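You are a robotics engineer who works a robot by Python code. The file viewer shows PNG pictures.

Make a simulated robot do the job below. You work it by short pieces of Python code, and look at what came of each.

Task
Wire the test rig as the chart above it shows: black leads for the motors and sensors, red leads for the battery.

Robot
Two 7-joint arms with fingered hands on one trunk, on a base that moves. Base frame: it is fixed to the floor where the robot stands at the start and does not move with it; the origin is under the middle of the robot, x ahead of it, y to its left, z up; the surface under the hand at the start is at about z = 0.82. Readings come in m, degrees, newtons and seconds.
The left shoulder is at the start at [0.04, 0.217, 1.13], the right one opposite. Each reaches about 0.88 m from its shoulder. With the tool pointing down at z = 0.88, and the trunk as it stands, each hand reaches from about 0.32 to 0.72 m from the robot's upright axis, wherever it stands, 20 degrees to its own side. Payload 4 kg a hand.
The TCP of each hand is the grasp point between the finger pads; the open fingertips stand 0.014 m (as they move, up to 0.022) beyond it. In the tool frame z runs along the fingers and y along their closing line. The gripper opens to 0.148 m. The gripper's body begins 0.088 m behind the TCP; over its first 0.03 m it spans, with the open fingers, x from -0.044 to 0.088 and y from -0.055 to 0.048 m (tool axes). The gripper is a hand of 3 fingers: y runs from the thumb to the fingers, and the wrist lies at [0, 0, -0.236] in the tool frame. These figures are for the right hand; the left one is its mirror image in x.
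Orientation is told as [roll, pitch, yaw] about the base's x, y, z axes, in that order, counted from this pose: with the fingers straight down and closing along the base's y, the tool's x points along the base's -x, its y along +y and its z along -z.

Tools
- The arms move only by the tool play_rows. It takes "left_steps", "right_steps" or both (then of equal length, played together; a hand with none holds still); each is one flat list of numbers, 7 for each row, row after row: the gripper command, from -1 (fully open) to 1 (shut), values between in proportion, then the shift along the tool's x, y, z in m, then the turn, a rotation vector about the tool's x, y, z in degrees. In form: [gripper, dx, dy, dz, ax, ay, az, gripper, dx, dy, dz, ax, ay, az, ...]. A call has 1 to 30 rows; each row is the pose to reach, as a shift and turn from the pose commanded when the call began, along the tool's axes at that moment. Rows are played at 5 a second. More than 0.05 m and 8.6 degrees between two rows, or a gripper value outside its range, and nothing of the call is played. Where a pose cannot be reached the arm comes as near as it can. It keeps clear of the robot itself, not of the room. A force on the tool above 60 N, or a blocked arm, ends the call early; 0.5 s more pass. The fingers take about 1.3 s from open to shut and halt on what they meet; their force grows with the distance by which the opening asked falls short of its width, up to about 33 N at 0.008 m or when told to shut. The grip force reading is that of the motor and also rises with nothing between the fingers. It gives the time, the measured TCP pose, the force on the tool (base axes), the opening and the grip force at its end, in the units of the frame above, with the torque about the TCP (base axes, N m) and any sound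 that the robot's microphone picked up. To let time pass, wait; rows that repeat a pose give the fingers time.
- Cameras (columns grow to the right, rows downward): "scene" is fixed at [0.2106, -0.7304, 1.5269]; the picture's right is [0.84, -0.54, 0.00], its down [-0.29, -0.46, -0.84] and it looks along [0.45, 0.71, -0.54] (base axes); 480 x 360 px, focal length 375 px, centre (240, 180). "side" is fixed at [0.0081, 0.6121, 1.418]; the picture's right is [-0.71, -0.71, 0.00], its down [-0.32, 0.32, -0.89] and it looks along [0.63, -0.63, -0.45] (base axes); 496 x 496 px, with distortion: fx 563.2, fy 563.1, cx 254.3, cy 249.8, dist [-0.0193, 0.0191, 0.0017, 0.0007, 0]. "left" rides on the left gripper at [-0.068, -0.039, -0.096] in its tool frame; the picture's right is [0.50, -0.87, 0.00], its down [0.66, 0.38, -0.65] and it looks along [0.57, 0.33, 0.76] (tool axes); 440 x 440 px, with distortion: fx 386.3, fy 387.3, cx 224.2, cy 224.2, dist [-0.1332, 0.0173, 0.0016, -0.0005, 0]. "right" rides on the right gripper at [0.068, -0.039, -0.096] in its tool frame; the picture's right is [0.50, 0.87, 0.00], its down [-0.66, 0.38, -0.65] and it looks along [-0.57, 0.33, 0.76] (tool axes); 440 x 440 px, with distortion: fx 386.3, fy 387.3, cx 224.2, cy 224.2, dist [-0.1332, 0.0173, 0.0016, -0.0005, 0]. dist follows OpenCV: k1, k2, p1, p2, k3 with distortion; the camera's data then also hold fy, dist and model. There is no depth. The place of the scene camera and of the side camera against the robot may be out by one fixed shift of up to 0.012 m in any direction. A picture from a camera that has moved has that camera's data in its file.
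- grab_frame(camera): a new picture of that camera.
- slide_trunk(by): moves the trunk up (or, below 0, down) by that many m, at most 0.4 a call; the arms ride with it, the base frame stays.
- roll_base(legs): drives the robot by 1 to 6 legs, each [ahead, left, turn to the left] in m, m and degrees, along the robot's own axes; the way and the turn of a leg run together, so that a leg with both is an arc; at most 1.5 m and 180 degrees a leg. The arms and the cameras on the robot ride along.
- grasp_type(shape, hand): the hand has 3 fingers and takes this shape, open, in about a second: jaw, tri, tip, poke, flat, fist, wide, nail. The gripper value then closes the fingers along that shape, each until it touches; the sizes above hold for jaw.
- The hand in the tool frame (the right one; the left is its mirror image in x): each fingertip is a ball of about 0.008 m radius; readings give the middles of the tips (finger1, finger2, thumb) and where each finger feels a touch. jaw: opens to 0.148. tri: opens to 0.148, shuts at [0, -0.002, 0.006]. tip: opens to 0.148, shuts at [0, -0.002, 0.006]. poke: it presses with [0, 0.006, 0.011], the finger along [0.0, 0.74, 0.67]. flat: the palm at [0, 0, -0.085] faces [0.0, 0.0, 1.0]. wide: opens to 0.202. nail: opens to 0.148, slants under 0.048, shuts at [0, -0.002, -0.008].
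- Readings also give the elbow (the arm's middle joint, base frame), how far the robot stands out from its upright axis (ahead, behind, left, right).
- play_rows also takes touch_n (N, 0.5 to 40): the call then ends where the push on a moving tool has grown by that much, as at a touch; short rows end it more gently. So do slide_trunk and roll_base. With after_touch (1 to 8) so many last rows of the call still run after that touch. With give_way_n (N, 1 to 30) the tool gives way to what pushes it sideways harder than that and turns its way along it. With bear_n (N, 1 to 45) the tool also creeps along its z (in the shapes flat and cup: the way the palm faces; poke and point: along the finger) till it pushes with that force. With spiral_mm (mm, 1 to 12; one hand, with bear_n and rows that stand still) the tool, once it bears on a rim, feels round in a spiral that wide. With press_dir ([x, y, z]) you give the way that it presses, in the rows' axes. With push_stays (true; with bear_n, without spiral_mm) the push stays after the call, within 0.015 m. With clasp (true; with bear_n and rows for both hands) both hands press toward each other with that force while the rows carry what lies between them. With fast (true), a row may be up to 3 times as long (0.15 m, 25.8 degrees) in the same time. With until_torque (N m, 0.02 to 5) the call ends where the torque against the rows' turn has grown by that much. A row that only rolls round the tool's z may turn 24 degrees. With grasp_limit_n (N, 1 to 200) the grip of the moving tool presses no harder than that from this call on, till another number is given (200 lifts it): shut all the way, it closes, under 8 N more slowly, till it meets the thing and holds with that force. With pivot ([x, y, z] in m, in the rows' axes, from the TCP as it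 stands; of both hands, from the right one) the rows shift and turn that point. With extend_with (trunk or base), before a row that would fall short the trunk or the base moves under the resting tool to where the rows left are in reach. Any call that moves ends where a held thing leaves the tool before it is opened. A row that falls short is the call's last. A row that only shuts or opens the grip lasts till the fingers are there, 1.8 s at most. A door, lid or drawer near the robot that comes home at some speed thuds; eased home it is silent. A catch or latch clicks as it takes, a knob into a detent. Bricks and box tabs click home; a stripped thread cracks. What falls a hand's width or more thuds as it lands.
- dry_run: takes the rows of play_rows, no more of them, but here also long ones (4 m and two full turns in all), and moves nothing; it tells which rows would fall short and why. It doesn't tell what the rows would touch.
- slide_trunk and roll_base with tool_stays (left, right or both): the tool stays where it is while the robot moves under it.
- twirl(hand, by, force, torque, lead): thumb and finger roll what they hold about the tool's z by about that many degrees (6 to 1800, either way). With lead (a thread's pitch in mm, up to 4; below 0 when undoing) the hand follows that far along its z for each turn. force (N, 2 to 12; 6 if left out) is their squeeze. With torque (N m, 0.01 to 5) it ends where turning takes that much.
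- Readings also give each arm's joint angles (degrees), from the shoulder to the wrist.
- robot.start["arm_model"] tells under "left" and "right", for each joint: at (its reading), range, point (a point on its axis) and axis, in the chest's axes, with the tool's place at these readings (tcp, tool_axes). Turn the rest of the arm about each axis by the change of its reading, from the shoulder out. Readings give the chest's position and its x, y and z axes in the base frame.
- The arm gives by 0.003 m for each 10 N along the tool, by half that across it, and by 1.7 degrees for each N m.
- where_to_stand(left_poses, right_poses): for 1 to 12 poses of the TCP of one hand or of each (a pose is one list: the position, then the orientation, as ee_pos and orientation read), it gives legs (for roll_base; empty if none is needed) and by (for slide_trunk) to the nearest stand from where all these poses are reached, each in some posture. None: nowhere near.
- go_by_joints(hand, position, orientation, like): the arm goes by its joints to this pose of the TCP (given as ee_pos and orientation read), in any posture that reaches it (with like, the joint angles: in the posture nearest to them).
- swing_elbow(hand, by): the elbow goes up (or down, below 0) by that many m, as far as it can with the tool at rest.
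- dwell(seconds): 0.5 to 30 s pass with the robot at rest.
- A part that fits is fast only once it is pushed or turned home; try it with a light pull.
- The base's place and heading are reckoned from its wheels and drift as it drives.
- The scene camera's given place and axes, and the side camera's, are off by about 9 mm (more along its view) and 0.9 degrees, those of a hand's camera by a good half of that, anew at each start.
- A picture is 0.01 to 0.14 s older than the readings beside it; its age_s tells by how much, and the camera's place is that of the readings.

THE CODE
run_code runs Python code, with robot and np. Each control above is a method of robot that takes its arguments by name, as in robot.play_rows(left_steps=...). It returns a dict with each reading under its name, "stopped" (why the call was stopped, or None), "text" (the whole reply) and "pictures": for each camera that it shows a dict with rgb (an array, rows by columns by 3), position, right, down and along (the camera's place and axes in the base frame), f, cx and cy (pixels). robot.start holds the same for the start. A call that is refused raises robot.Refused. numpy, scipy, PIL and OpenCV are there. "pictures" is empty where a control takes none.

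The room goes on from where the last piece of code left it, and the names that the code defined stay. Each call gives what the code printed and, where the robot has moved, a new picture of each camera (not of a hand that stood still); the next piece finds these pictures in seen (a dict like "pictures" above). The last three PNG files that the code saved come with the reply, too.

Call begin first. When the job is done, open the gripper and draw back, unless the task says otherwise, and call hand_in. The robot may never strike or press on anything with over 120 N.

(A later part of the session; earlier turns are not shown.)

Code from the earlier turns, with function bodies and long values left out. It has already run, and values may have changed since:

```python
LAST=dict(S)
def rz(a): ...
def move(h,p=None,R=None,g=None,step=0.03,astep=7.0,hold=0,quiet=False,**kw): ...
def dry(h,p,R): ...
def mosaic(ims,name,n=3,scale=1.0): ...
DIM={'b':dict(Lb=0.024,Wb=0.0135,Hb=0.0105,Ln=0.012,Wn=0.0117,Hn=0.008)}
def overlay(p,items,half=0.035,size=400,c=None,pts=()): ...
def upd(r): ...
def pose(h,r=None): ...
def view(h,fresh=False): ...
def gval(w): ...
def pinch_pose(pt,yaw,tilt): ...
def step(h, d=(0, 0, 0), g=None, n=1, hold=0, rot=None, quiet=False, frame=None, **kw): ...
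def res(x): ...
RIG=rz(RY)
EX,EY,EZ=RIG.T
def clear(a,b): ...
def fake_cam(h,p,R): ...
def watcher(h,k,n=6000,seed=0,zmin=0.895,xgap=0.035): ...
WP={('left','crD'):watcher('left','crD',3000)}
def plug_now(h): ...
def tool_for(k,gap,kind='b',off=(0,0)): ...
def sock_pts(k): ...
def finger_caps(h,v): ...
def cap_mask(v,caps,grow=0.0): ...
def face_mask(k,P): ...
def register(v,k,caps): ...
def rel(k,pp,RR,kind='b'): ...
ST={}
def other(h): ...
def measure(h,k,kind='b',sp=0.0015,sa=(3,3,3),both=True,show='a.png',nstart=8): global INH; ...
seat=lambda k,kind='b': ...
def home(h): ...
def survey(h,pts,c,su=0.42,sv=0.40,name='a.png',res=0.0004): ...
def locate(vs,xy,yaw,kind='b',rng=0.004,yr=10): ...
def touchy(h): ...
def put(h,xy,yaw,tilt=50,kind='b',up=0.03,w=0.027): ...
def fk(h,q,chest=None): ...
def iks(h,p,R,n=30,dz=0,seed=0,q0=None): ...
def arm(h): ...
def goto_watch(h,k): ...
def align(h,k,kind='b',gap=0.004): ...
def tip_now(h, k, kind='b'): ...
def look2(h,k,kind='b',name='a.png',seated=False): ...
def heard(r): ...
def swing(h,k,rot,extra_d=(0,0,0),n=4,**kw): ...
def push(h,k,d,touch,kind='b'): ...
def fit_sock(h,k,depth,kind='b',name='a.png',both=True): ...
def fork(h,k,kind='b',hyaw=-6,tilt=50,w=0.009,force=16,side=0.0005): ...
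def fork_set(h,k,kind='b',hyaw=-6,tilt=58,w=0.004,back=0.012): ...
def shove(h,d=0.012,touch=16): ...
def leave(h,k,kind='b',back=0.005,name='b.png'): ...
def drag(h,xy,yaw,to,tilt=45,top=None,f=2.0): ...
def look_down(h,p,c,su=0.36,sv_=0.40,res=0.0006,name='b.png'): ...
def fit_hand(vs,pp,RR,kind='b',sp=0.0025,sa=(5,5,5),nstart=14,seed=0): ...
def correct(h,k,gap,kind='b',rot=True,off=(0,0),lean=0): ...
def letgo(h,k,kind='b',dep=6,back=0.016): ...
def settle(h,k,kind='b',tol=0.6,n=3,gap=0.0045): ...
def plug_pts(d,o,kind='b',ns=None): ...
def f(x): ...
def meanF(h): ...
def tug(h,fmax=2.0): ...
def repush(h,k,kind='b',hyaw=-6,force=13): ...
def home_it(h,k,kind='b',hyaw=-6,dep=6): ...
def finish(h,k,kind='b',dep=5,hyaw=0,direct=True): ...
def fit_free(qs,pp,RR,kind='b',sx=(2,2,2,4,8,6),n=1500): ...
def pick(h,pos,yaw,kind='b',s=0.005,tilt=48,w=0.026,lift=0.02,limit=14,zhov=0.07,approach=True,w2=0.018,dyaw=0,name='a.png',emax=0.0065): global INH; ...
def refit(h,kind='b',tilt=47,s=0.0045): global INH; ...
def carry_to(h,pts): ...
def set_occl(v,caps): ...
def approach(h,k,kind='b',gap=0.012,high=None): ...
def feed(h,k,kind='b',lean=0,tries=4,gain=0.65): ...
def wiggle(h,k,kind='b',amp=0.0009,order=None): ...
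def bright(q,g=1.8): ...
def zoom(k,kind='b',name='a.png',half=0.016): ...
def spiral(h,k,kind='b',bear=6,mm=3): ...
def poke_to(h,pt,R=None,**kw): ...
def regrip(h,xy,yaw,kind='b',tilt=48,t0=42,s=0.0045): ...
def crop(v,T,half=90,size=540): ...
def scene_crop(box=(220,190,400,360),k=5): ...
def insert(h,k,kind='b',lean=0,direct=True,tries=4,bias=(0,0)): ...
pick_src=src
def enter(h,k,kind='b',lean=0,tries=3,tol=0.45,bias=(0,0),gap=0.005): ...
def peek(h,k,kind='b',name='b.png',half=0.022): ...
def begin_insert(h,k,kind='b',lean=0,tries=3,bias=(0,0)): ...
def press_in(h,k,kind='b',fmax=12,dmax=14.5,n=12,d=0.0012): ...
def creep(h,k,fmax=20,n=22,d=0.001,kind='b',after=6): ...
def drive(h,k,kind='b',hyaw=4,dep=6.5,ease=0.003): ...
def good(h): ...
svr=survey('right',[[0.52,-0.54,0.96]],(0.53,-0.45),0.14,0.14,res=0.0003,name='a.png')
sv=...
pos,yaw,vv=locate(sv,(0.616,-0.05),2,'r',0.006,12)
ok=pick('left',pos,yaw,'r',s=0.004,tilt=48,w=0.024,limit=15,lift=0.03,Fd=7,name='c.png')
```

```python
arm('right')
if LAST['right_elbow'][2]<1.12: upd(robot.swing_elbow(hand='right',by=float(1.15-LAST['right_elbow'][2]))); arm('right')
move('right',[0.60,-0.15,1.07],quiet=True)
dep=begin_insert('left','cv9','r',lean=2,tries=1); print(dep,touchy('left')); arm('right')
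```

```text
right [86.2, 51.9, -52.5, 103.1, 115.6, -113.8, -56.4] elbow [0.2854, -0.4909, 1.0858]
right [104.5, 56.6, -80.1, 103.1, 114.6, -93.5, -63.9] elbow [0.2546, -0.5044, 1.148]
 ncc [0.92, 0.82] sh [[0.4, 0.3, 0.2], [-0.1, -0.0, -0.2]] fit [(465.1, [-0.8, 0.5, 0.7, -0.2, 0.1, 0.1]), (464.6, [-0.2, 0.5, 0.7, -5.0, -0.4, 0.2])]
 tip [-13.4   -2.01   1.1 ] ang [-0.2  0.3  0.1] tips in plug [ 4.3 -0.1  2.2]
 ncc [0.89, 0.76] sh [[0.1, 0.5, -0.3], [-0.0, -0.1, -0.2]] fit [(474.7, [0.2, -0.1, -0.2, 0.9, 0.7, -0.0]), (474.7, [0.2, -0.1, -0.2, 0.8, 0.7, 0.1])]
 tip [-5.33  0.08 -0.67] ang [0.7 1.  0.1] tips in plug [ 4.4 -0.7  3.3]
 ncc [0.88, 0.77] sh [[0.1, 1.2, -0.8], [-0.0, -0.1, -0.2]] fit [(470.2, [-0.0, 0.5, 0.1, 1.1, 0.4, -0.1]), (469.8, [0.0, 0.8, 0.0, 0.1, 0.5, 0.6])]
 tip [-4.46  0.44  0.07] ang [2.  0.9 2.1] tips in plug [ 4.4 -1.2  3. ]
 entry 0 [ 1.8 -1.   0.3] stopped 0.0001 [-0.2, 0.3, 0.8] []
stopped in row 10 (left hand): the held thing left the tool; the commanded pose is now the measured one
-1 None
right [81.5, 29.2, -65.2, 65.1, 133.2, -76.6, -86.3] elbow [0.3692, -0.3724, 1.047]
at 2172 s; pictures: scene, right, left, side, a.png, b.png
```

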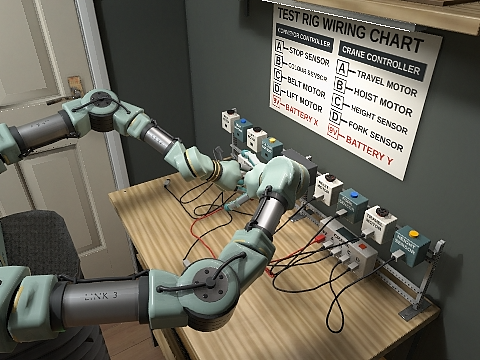

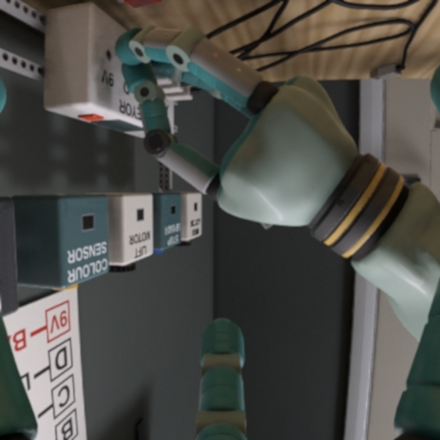

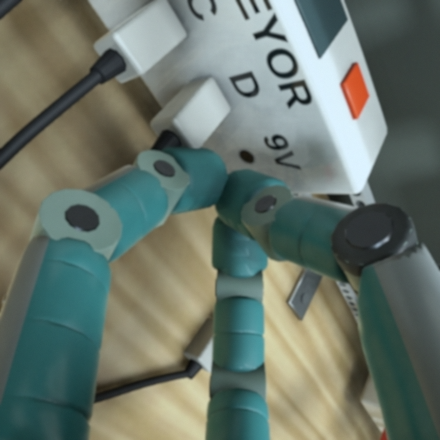

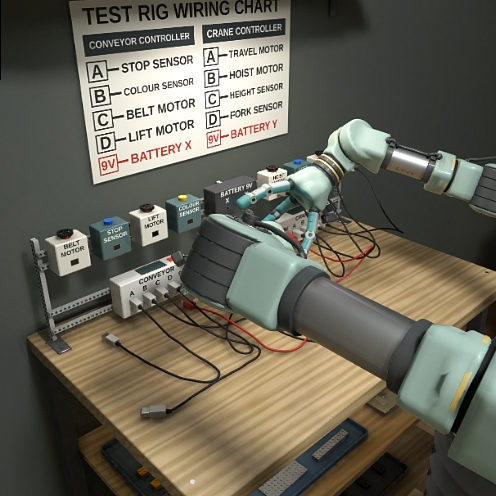

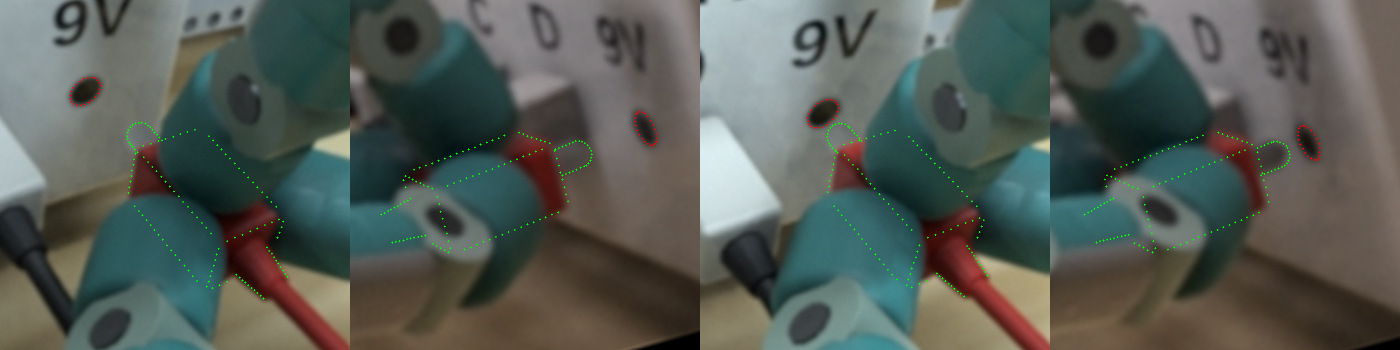

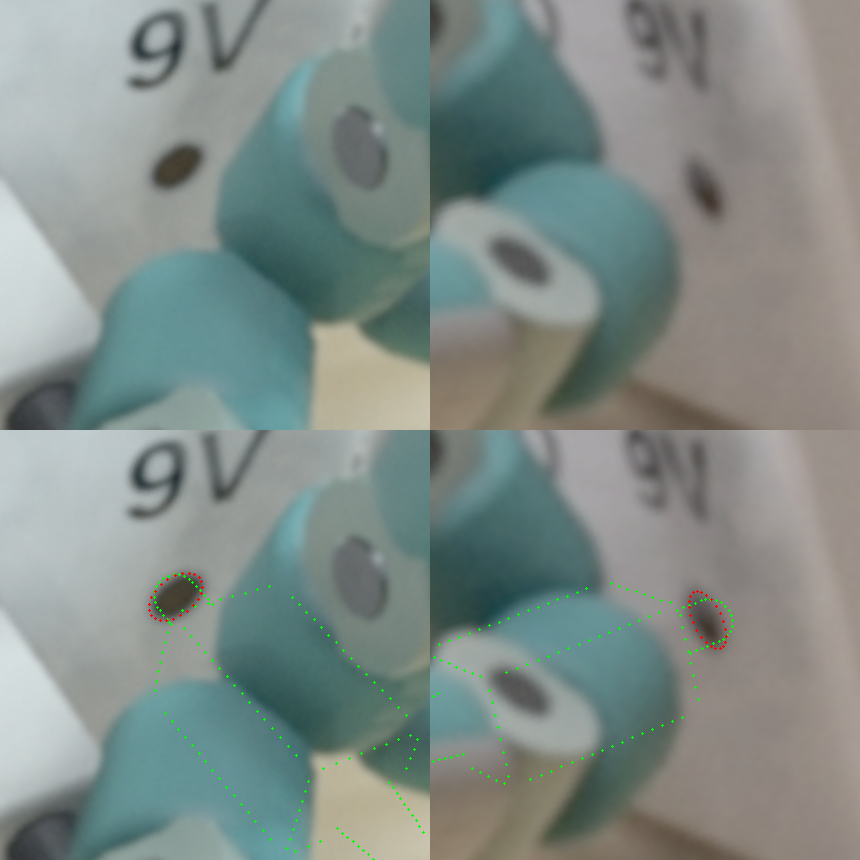

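```python
step('left',-EX*0.025,n=5,hold=1,quiet=True)
step('left',-EX*0.02+EZ*0.05,n=6,quiet=True)
move('right',[0.60,-0.19,1.07],quiet=True); home('right')
sv=survey('left',[[0.69,0.12,0.98],[0.54,0.0,1.0]],(0.61,-0.05),0.40,0.40,res=0.0005,name='a.png'); arm('left')
```

```text
left [123.6, 8.9, -113.9, 89.0, 133.8, -83.5, -83.0] elbow [0.3515, 0.2464, 1.2837]
at 2183 s; pictures: scene, right, left, side, a.png
```

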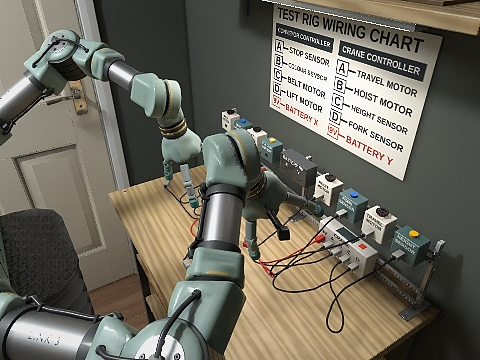

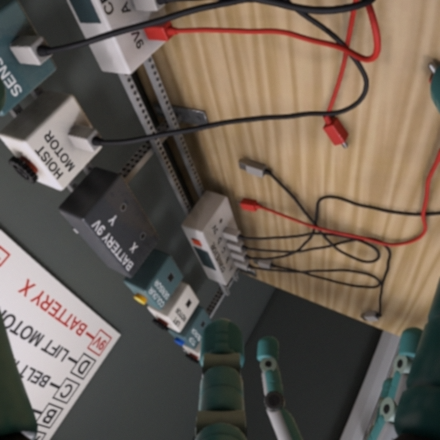

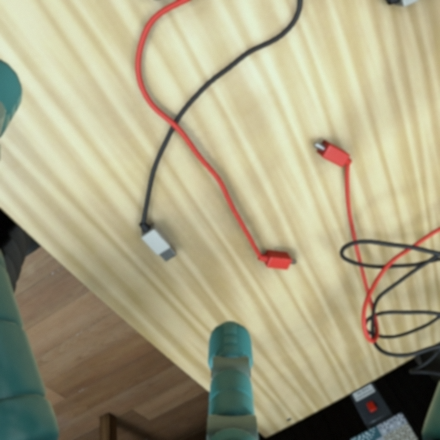

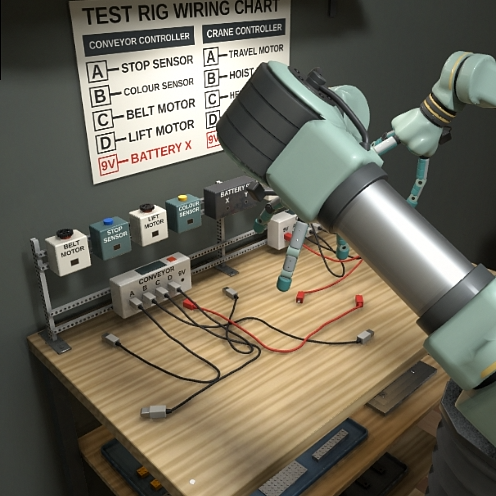

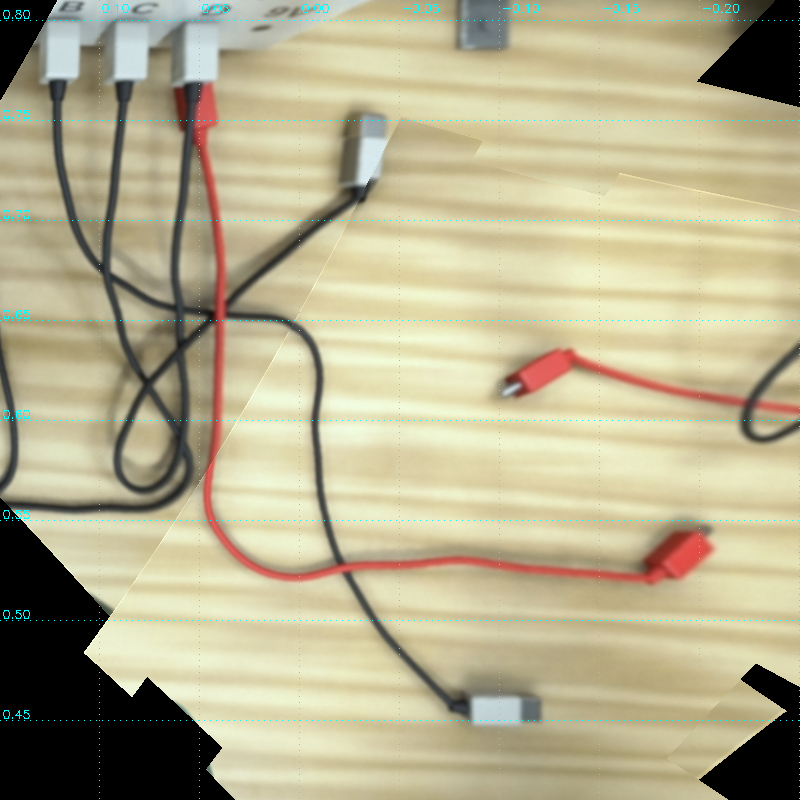

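```python
move('left',[0.56,0.22,1.04],quiet=True)
move('right',[0.60,-0.15,1.07],quiet=True)
svr=survey('right',[[0.68,-0.05,1.0]],(0.73,0.04),0.14,0.14,res=0.0003,name='a.png')
pos,yaw,vv=locate(svr,(0.761,0.051),5,'r',0.006,15)
mosaic([overlay(vv[0],[(pos,rz(yaw),DIM['r'],'r')],0.03,400)],'b.png',1)
move('right',[0.60,-0.15,1.07],quiet=True); home('right')
```

```text
located [0.7469 0.0507 0.8267] 9.3 635 1
at 2195 s; pictures: scene, left, side, a.png, b.png
```

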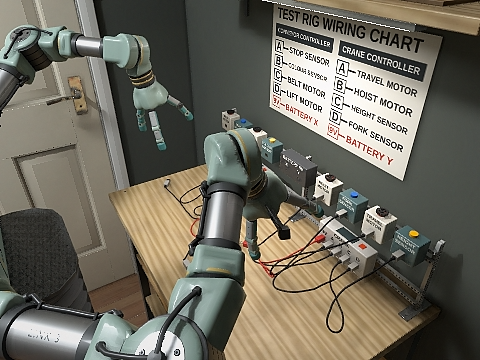

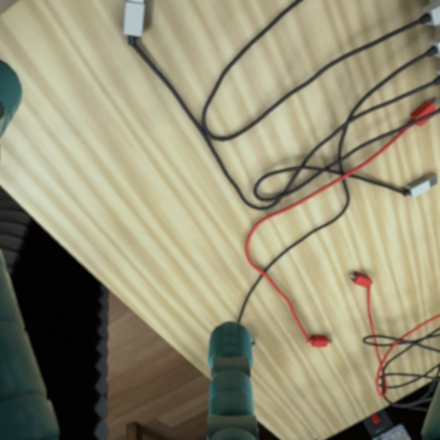

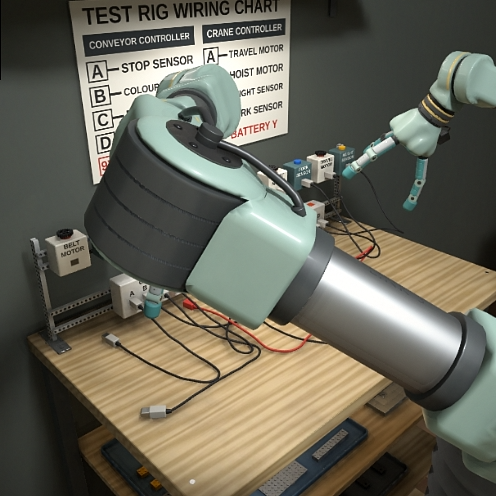

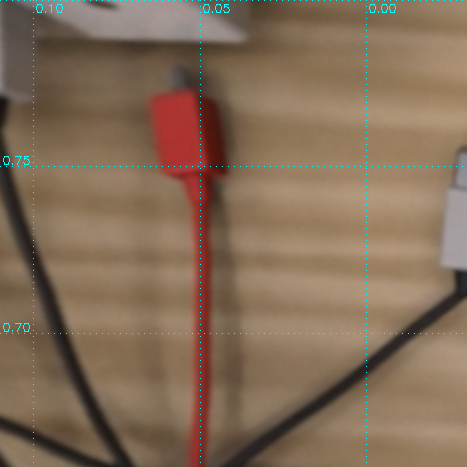

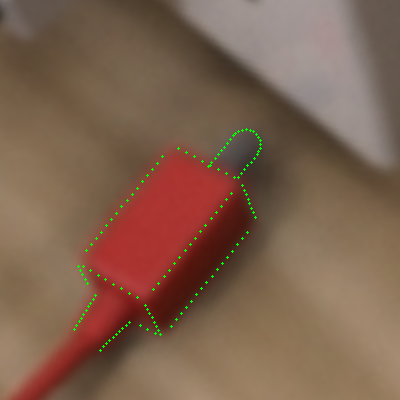

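```python
step('left',g=gval(0.023),hold=4,quiet=True)
move('left',*pinch_pose([0.69,0.035,0.96],yaw+8,48),quiet=True)
move('left',*pinch_pose([0.728,pos[1]-0.015,0.89],yaw+8,48),step=0.01,quiet=True,hold=1)
move('left',*pinch_pose([pos[0],pos[1]-0.012,0.849],yaw+8,48),step=0.006,quiet=True,touch_n=4)
ok=pick('left',pos,yaw,'r',s=0.0035,tilt=48,w=0.023,limit=15,dyaw=8,lift=0.008,approach=False,Fd=7)
print(ok,good('left')); arm('left')
if ok:
    ok=carry_to('left',[([0.725,0.03,0.848],15),([0.705,0.028,0.87],8)])
    print(ok,good('left'),LAST['left_fingertips']); refit('left','r',tilt=48,s=0.004)
```

```text
located [0.7474 0.0513 0.8267] 8.9 340 1
 located [0.7455 0.0504 0.8267] 9.7 481 1
 pinch in plug frame [ 2.9 -1.   1.7] left_touch: [[-0.0197, 0.0154, 0.0113], [0.0187, 0.0158, 0.0126], -]
 down2 left_touch: [[-0.015, 0.0153, 0.0101], [0.0146, 0.0134, 0.0107], -] F 3.0 dz 0.001
 held w 0.0051 15.4 [[-0.011, 0.0048, 0.0061], [0.0129, 0.0048, 0.0055], [-0.0001, -0.0022, 0.0039]] left_touch: [[-0.0063, 0.0051, 0.0053], [0.0073, 0.0054, 0.0067], [-0.0006, 0.0009, 0.0072]]
 in hand 258.7 [0.6, 1.9, 0.9, -1.1, -3.0, 5.0] tips in plug [ 3.6 -0.5  3.5]
True False
left [96.0, 0.1, -123.2, 60.6, 78.3, -70.2, -63.1] elbow [0.4046, 0.1908, 1.1081]
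 at [0.725, 0.03, 0.848] F [-0.32 -0.05  0.12] w 0.0051
 at [0.705, 0.028, 0.87] F [-0.3  -0.15 -0.21] w 0.0051
True False [[-0.011, 0.0048, 0.0061], [0.0129, 0.0048, 0.0055], [-0.0001, -0.0022, 0.0039]]
 in hand 298.2 [0.6, -2.1, -2.2, -2.3, 4.1, -3.6] tips in plug [ 3.6 -0.5  3.7]
at 2223 s; pictures: scene, left, side, a.png
```

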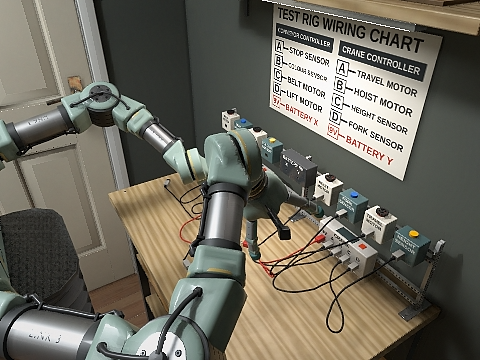

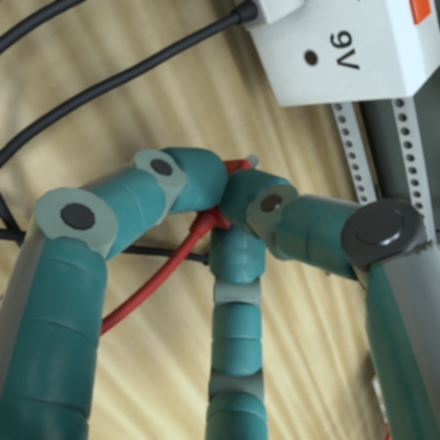

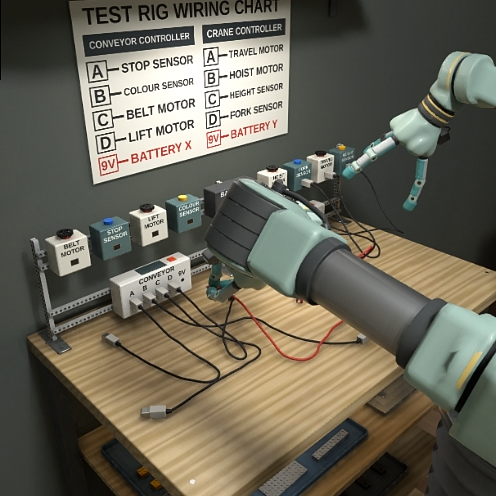

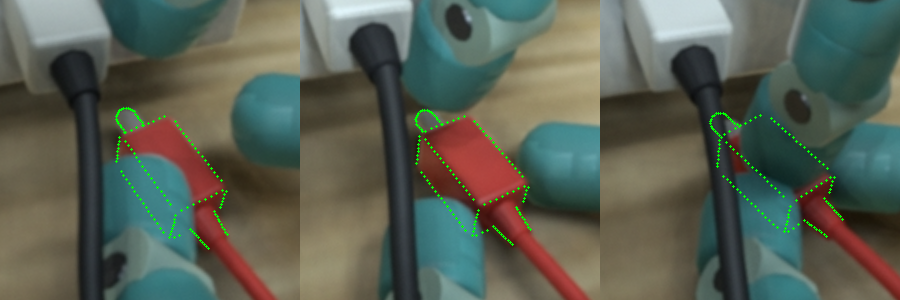

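```python
put('left',(0.72,0.022),6,tilt=48,up=0.016,w=0.025)
pos,y2,vv=locate([view('left')],(0.732,0.023),6,'r',rng=0.008,yr=20)
mosaic([overlay(vv[0],[(pos,rz(y2),DIM['r'],'r')],0.04,400)],'b.png',1)
ok=pick('left',pos,y2,'r',s=0.0045,tilt=49,w=0.024,limit=15,approach=False,Fd=8)
print(ok,good('left'))
```

```text
put [-0.4045 -0.4627  1.476 ] left_touch: [[-0.0059, 0.0054, 0.0055], [0.008, 0.0049, 0.0059], [0.0001, 0.0011, 0.0071]]
 located [0.7166 0.0212 0.8267] 4.1 379 1
 located [0.7168 0.0197 0.8267] 3.5 325 1
 located [0.7173 0.0217 0.8267] 2.8 507 1
 pinch in plug frame [ 5.6 -1.4  1.7] left_touch: [[-0.0194, 0.0158, 0.0113], [0.019, 0.016, 0.0121], -]
 down2 left_touch: [[-0.0149, 0.0145, 0.0099], [0.0153, 0.0138, 0.0096], -] F 2.88 dz 0.00128
 held w 0.0041 15.0 [[-0.0123, 0.0045, 0.0062], [0.0116, 0.0045, 0.0061], [0.0004, -0.0033, 0.0034]] left_touch: [[-0.0073, 0.0051, 0.0059], [0.007, 0.0049, 0.0059], [-0.0005, 0.0005, 0.0066]]
 in hand 305.7 [-0.3, 0.9, -0.1, 0.3, -0.4, 1.6] tips in plug [5.8 0.1 3.6]
True False
at 2244 s; pictures: scene, left, side, b.png, a.png
```

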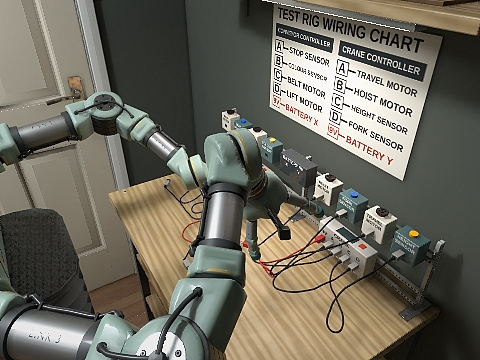

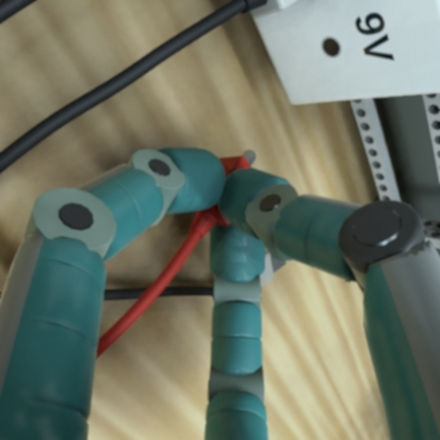

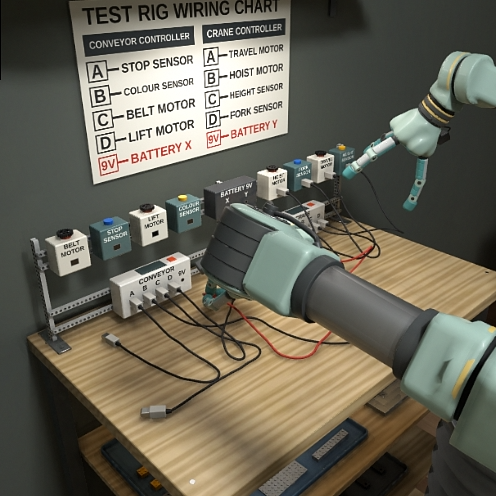

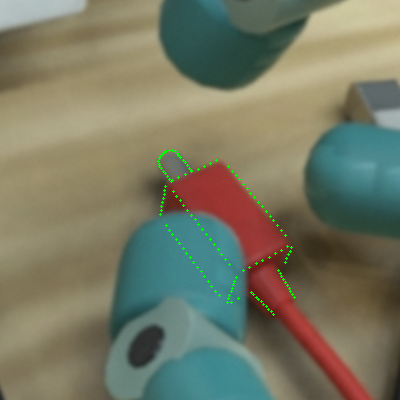

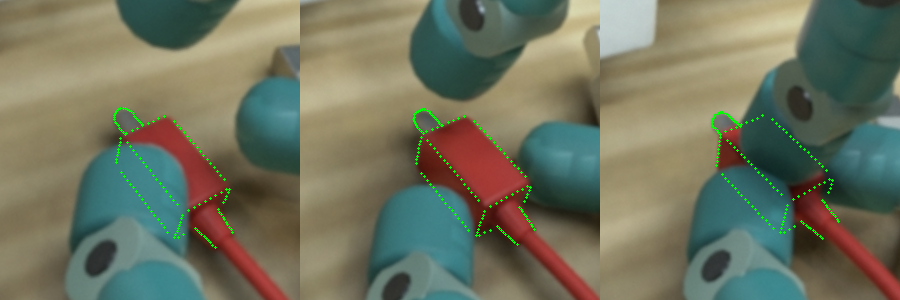

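```python
old="""    step(h,(0,0,-0.001),g=1.0,hold=4,grasp_limit_n=limit,quiet=True)"""
new="""    for ws in stages:
        step(h,(0,0,-0.0005),g=gval(ws),hold=4,grasp_limit_n=limit,quiet=True); F=meanF(h)[2]
        dz=float(np.clip((Fd-F)/3500,0,0.0015)); step(h,(0,0,-dz),hold=3,quiet=True); print('  stage',ws,'F',F,'->',meanF(h)[2],LAST[h+'_width'],LAST[h+'_fingertips'],touchy(h))
    step(h,(0,0,-0.0005 if stages else -0.001),g=1.0,hold=4,grasp_limit_n=limit,quiet=True); print('  shut F',meanF(h)[2],LAST[h+'_width'],LAST[h+'_fingertips'])"""
assert old in pick_src
pick_src2=pick_src.replace(old,new).replace("Fd=5)","Fd=5,stages=())"); exec(pick_src2)
put('left',(0.705,0.022),4,tilt=49,up=0.016,w=0.025)
pos,y2,vv=locate([view('left')],(0.715,0.023),4,'r',rng=0.008,yr=20)
ok=pick('left',pos,y2,'r',s=0.0045,tilt=47,w=0.024,limit=15,approach=False,Fd=6,stages=(0.0145,0.011))
print(ok,good('left'))
```

```text
put [-0.0867 -1.5591  2.2973] left_touch: [[-0.007, 0.0044, 0.0056], [0.0066, 0.0052, 0.006], [0.0, 0.0008, 0.0066]]
 located [0.7023 0.0209 0.8267] 1.9 397 1
 located [0.7017 0.0197 0.8267] 1.5 410 1
 located [0.7017 0.0197 0.8267] 2.0 514 1
 pinch in plug frame [ 4.7 -0.1  2.3] left_touch: [[-0.0145, 0.013, 0.0154], [0.0142, 0.0141, 0.0146], -]
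 down2 left_touch: [[-0.0131, 0.0136, 0.0126], [0.014, 0.0128, 0.0113], -] F 3.45 dz 0.0006374999999999999
  stage 0.0145 F 2.55 -> 4.72 0.0148 [[-0.0139, 0.0077, 0.0054], [0.0125, 0.0068, 0.0058], [0.0, -0.0148, 0.0057]] left_touch: [[-0.0113, 0.0099, 0.0086], [0.0097, 0.0102, 0.0101], -]
  stage 0.011 F 1.32 -> 3.41 0.0107 [[-0.0141, 0.004, 0.0065], [0.0134, 0.0041, 0.0058], [-0.0004, -0.0122, 0.005]] left_touch: [[-0.012, 0.0066, 0.008], [0.0076, 0.0046, 0.0069], -]
  shut F 3.98 0.0099 [[-0.0128, 0.0035, 0.0048], [0.0125, 0.003, 0.005], [-0.0002, -0.0075, 0.0027]]
 held w 0.0096 15.1 [[-0.0122, 0.0027, 0.0051], [0.0125, 0.003, 0.005], [0.0009, -0.0065, 0.003]] left_touch: [[-0.0062, 0.0019, 0.0054], [0.0074, 0.0027, 0.0055], [0.0002, -0.002, 0.0077]]
 in hand 294.5 [2.5, 0.9, 2.5, 0.3, -2.3, 2.0] tips in plug [ 3.4 -0.2  3.7]
True True
at 2270 s; pictures: scene, left, side, a.png
```

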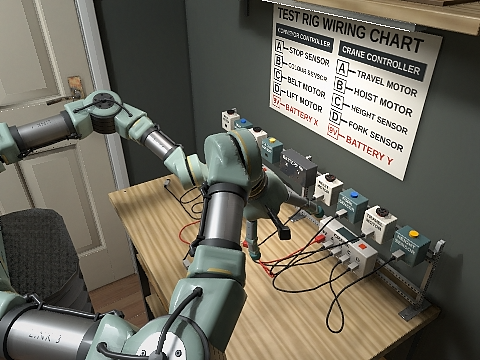

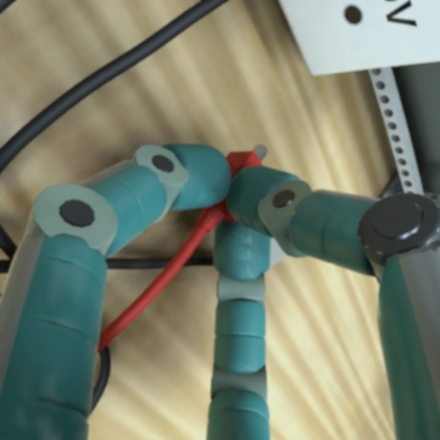

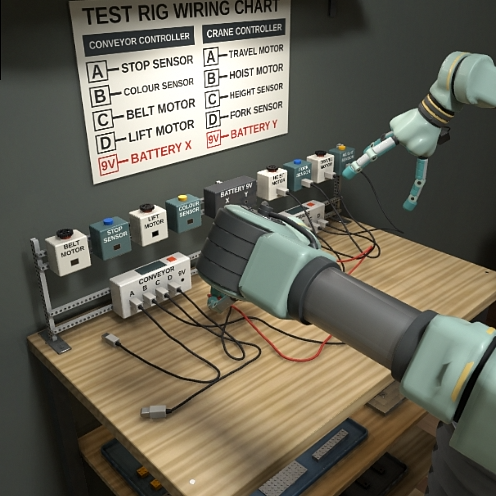

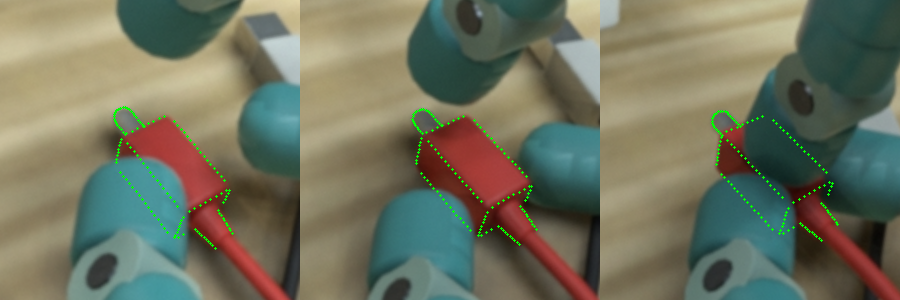

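```python
def to_mouth(h,k,kind='r',lean=0,tol=0.35,stop=2.0,fstop=1.0):
    goto_watch(other(h),k)
    if not approach(h,k,kind,gap=0.013): return -1
    measure(h,k,kind,0.0025,(5,5,5),show=None,nstart=14,spx=0.0012); ims=ST['im']
    if min(q['ncc'] for q in ST['qs'])<0.4: print('unsure'); mosaic(ims,'a.png',2); return -1
    correct(h,k,0.006,kind,lean=lean); measure(h,k,kind,show=None,spx=0.0004)
    def ms(): measure(h,k,kind,sp=0.0007,sa=(2,2,2),show=None,nstart=5,spx=0.0002)
    for j in range(7):
        e=ST['e'].copy()
        if e[0]>-2.2 and max(abs(e[1:]))<tol*(1 if j<4 else 1.5): break
        dx=np.clip(-1.3-e[0],-2,2.2)
        step(h,(EX*dx-0.6*(EY*e[1]+EZ*e[2]))/1000,n=3,hold=2,quiet=True); ms()
    mosaic(ims+ST['im'],'a.png',4,0.7)
    ST['off']=ST['tp']-(pose(h)[0]+np.array(LAST[h+'_ee_pos']))/2
    for i in range(9):
        r=step(h,EX*0.0007,n=1,hold=4,quiet=True); F=RIG.T@meanF(h); t=tip_now(h,k,kind); print('  F',F.round(1),'tip',t.round(1),LAST[h+'_width'])
        if r['stopped'] or F[0]<-fstop or t[0]>stop: break
    peek(h,k,kind,half=0.016); return t[0]
carry_to('left',[([0.70,0.04,0.89],2)]); print(good('left'),LAST['left_fingertips'])
move('right',[0.60,-0.15,1.07],quiet=True)
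dep=to_mouth('left','cv9','r',lean=1.5)
```

```text
at [0.7, 0.04, 0.89] F [-0.13 -0.21 -0.04] w 0.0096
True [[-0.0122, 0.0027, 0.0051], [0.0125, 0.003, 0.005], [0.0009, -0.0065, 0.003]]
 ncc [0.86, 0.8] sh [[0.0, 0.1, -0.0], [0.5, -0.3, 0.0]] fit [(484.7, [-0.5, 0.7, 0.9, 0.5, 0.5, -0.0]), (484.7, [-0.5, 0.7, 0.8, 0.1, 0.5, 0.2])]
 tip [-12.78  -0.08   0.01] ang [ 0.3  0.4 -0.4] tips in plug [ 3.8 -0.8  2.6]
 ncc [0.89, 0.76] sh [[0.0, -0.6, 0.5], [0.5, -0.3, 0.1]] fit [(483.6, [0.3, -0.6, -0.9, 0.6, 0.4, -0.2]), (483.1, [0.5, -0.9, -1.2, 0.9, 2.3, -1.6])]
 tip [-7.39  0.79 -0.39] ang [1.  0.2 1.4] tips in plug [ 3.5 -0.3  3.4]
 ncc [0.87, 0.77] sh [[0.4, 0.3, 0.2], [0.5, -0.3, 0.1]] fit [(499.0, [0.1, 0.2, -0.1, 0.8, 0.6, 0.1]), (499.0, [0.1, 0.2, -0.1, 0.7, 0.5, 0.1])]
 tip [-5.28 -0.26 -0.66] ang [1.7 0.8 1.5] tips in plug [ 3.4 -0.4  3.2]
 ncc [0.89, 0.76] sh [[0.1, 0.4, -0.3], [0.5, -0.3, 0.1]] fit [(522.8, [0.3, -0.1, -0.2, 0.6, 0.2, -0.1]), (522.8, [0.3, -0.1, -0.2, 0.6, 0.2, -0.1])]
 tip [-2.55  0.71 -0.04] ang [2.4 1.  1.3] tips in plug [ 3.1 -0.3  3.3]
 ncc [0.9, 0.75] sh [[-0.6, 1.1, -1.3], [0.6, -0.3, 0.0]] fit [(516.3, [-0.1, 0.4, 0.5, 0.1, -0.1, 0.0]), (514.8, [-0.0, 0.5, 0.4, -0.1, 0.1, 0.3])]
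 tip [-0.54  0.54 -0.07] ang [2.4 0.9 1.4] tips in plug [ 3.2 -0.7  2.9]
 ncc [0.89, 0.76] sh [[-0.1, -0.7, 0.4], [0.5, -0.3, 0.1]] fit [(523.9, [0.1, -0.1, -0.2, -0.0, 0.0, -0.0]), (523.9, [0.1, -0.1, -0.2, -0.0, 0.0, -0.0])]
 tip [-1.34  0.17 -0.8 ] ang [2.4 0.9 1.4] tips in plug [ 3.2 -0.3  3. ]
 ncc [0.89, 0.77] sh [[-0.4, -0.0, -0.3], [0.6, -0.3, 0.1]] fit [(523.3, [-0.0, 0.2, 0.1, -0.1, 0.1, 0.2]), (523.3, [-0.0, 0.1, 0.1, -0.0, 0.1, 0.1])]
 tip [-1.89 -0.28  0.74] ang [2.3 1.  1.4] tips in plug [ 2.9 -1.   2.6]
 ncc [0.88, 0.75] sh [[0.5, 0.4, 0.1], [0.5, -0.3, 0.1]] fit [(528.5, [0.1, -0.4, -0.5, 0.0, 0.0, -0.1]), (524.5, [0.1, -0.7, -0.7, 0.0, 1.1, -1.0])]
 tip [-1.94  0.29  0.41] ang [2.3 1.  1.5] tips in plug [ 2.7 -0.6  3.1]
  F [-0.4  0.1 -0.4] tip [-2.4  0.1 -0.5] 0.0095
  F [-0.5 -0.4  0. ] tip [-1.5  0.6 -0.4] 0.0095
  F [-0.7  0.1  1. ] tip [-1.1  0.4 -0.4] 0.0096
  F [-1.3 -0.   1.5] tip [-0.4  0.  -0.8] 0.0096
at 2292 s; pictures: scene, right, left, side, a.png, b.png
```

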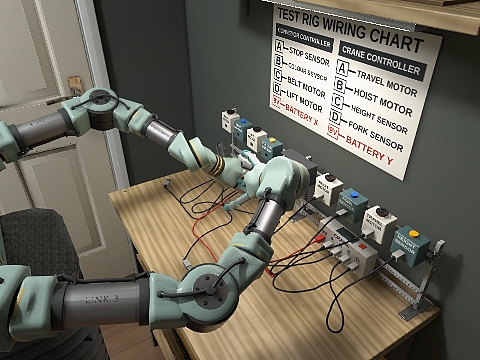

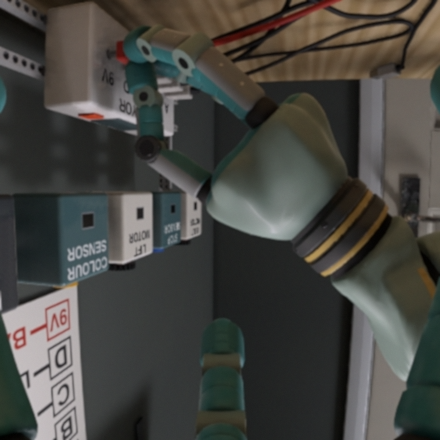

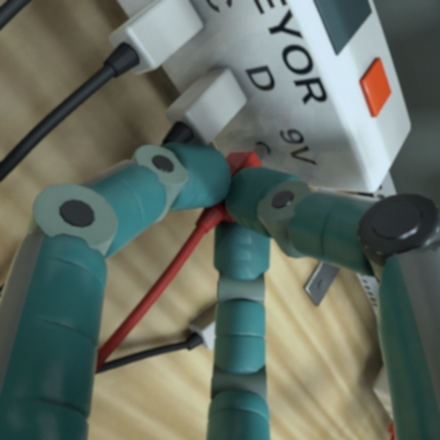

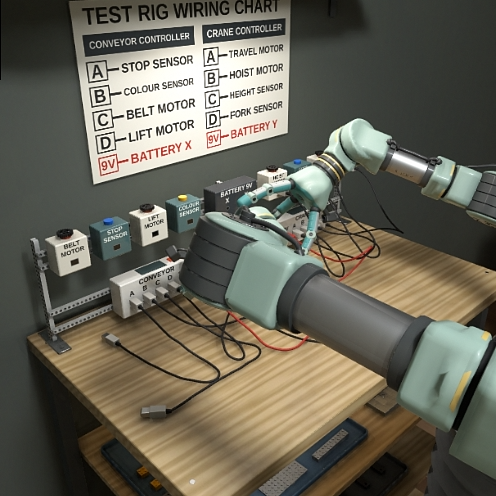

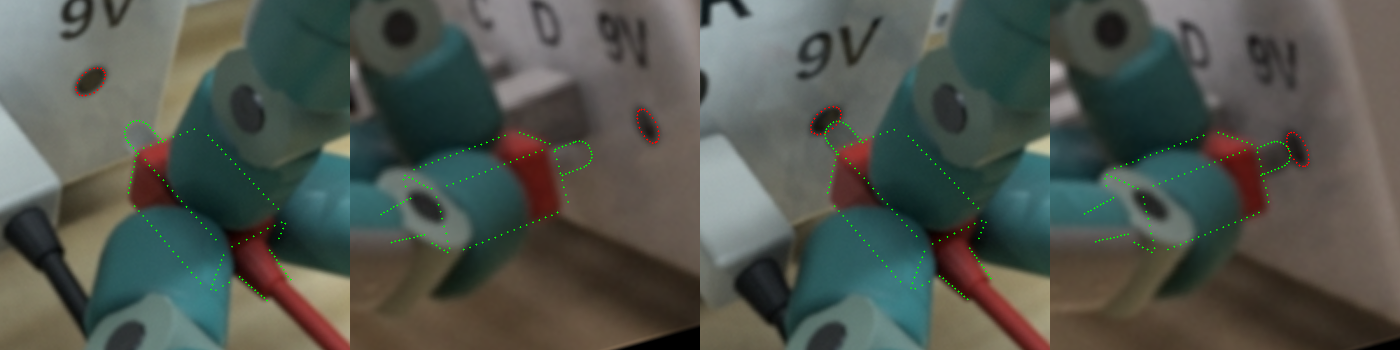

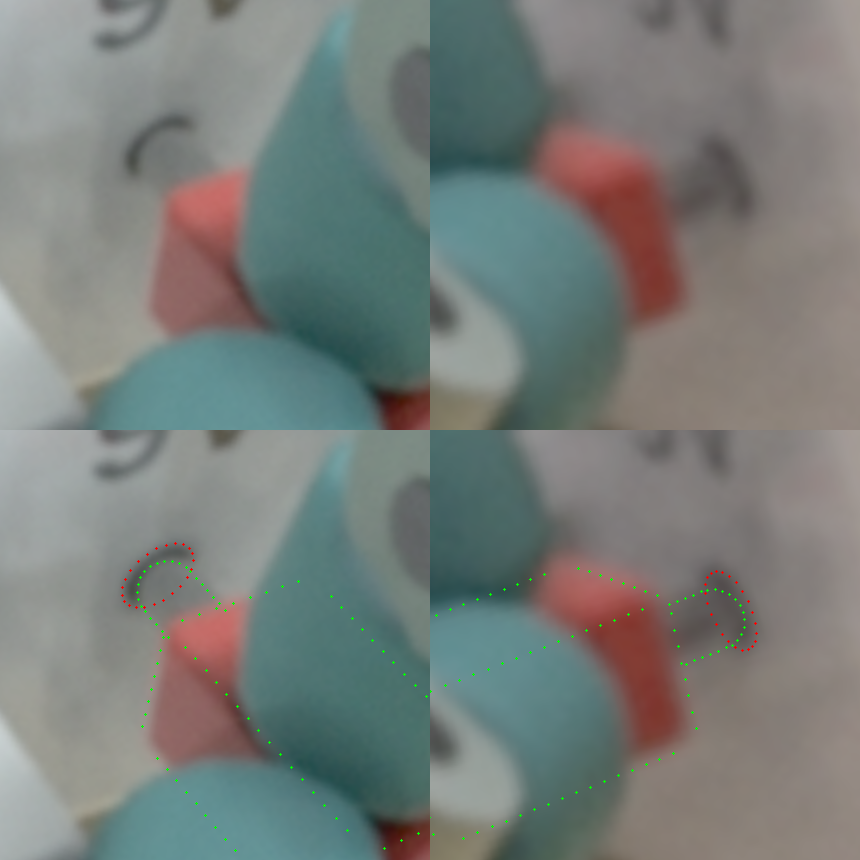

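```python
def feed_in(h,k,kind='r',fmax=3,dmax=5,n=14,d=0.0007,gain=0.0004):
    sn=False
    for i in range(n):
        F=RIG.T@meanF(h); dead=lambda f:np.clip(f-np.clip(f,-0.35,0.35),-2,2)
        lat=(EY*dead(F[1])+EZ*dead(F[2]))*gain
        fw=d if np.hypot(F[1],F[2])<max(1.0,-0.35*F[0]) else 0
        r=step(h,EX*fw+lat,n=1,hold=4,quiet=True); F=RIG.T@meanF(h); t=tip_now(h,k,kind); T=LAST[h+'_fingertips']; sn|=bool(heard(r))
        print('  F',F.round(1),'tip',t.round(1),LAST[h+'_width'],'gap',round((T[0][1]+T[1][1])/2-T[2][1],4),heard(r))
        if r['stopped']: print(r['stopped']); break
        if F[0]<-fmax or t[0]>dmax: break
    return sn
feed_in('left','cv9',fmax=2.5,dmax=3.5,n=10); peek('left','cv9','r',half=0.016)
```

```text
F [-0.8  0.3  0.6] tip [-0.1  0.1 -0.2] 0.0096 gap 0.0093 []
  F [-1.2  0.3  0.5] tip [ 0.2 -0.  -0.4] 0.0096 gap 0.0093 []
  F [-1.6  0.5  0.9] tip [ 0.3 -0.1 -0.4] 0.0096 gap 0.0093 []
  F [-2.   0.5  0.4] tip [ 1.2 -0.2  0.1] 0.0096 gap 0.0093 []
  F [-2.5  0.3  0.5] tip [1.4 0.1 0. ] 0.0096 gap 0.0093 []
at 2297 s; pictures: scene, side, b.png
```

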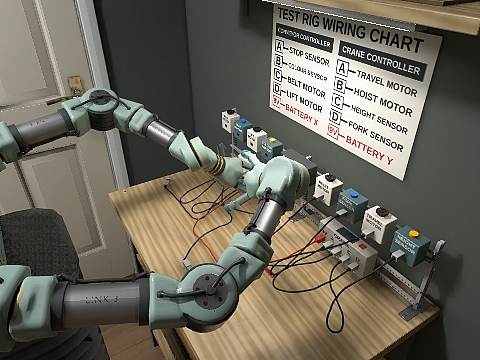

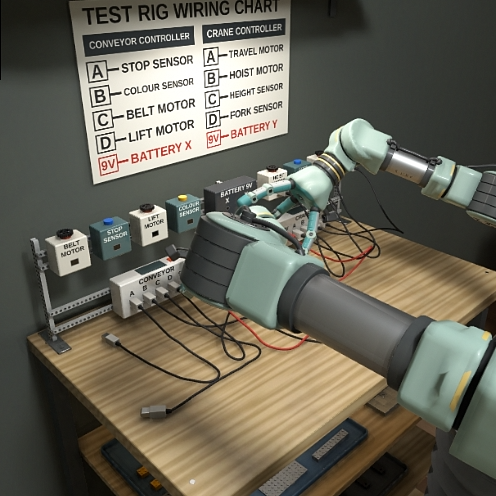

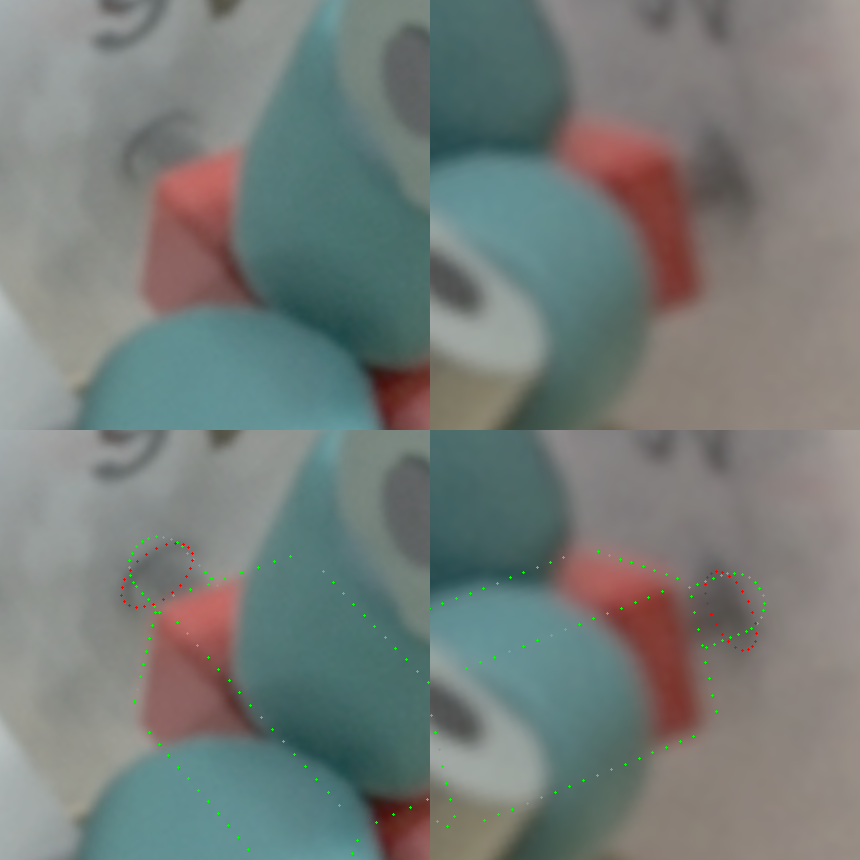

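```python
sn=feed_in('left','cv9',fmax=6.5,dmax=7,n=12,d=0.0009); peek('left','cv9','r',half=0.018)
```

```text
F [-3.7 -0.   0.6] tip [1.8 0.6 0.2] 0.0096 gap 0.0083 []
  F [-4.3  0.   0.2] tip [ 3.  -0.5  0.5] 0.0096 gap 0.0087 []
  F [-4.6  0.4  0.8] tip [ 3.5 -0.7  0.3] 0.0096 gap 0.0087 []
  F [-6.1  0.6  0.8] tip [3.6 0.1 1. ] 0.0095 gap 0.0087 []
  F [-5.3  0.9  0.6] tip [3.6 0.1 1. ] 0.0095 gap 0.0087 []
  F [-7.1  0.2  0.8] tip [ 4.5 -0.6  1.9] 0.0095 gap 0.0087 []
at 2304 s; pictures: scene, left, side, b.png
```

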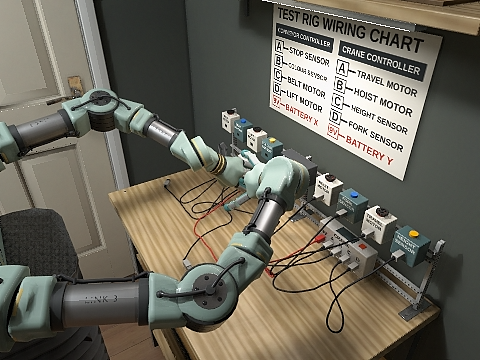

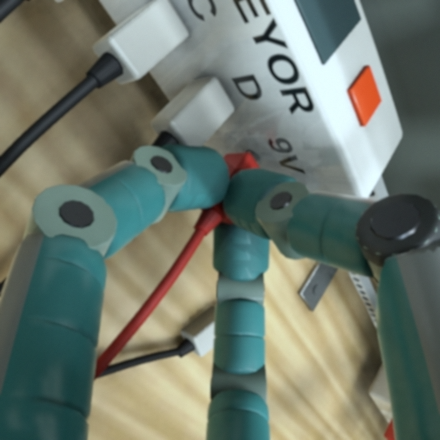

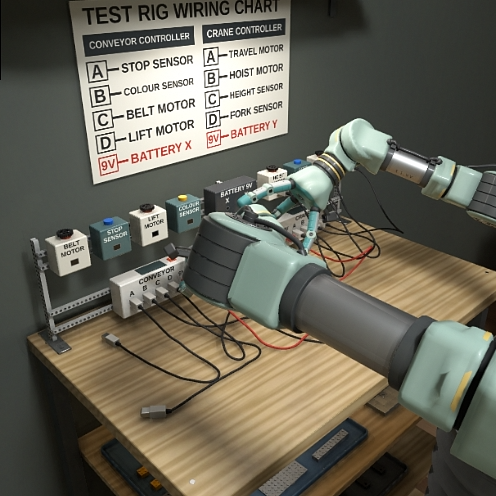

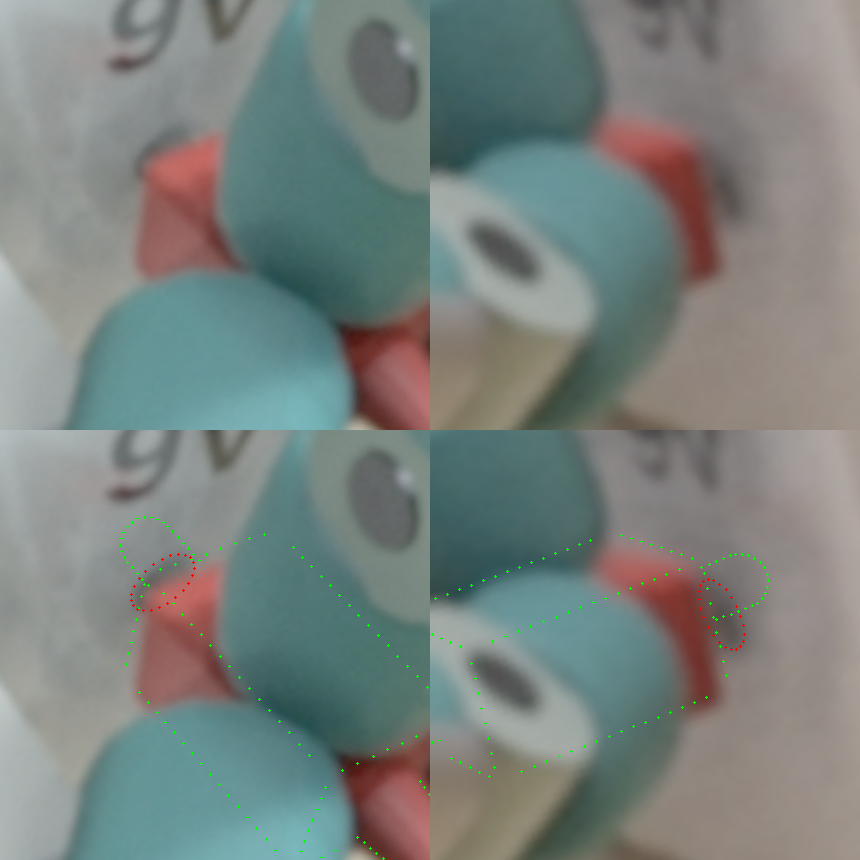

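```python
measure('left','cv9','r',0.002,(4,7,4),show='a.png',nstart=10)
d=fit_sock('left','cv9',4,'r',name='b.png')
```

```text
ncc [0.88, 0.65] sh [[-0.0, -0.3, 0.2], [0.5, -0.3, -0.0]] fit [(511.3, [-0.4, 0.4, -1.2, -0.5, 1.2, 1.1]), (509.9, [-0.3, 0.0, -1.4, -3.7, 1.4, 0.5])]
 tip [4.71 0.65 0.83] ang [1.8 2.3 2.5] tips in plug [ 2.8 -0.3  3.5]
 in socket: depth 4.8 pitch 4.6 yaw 1.3 roll -1.8 ncc [0.89, 0.7]
at 2304 s; pictures: a.png, b.png
```

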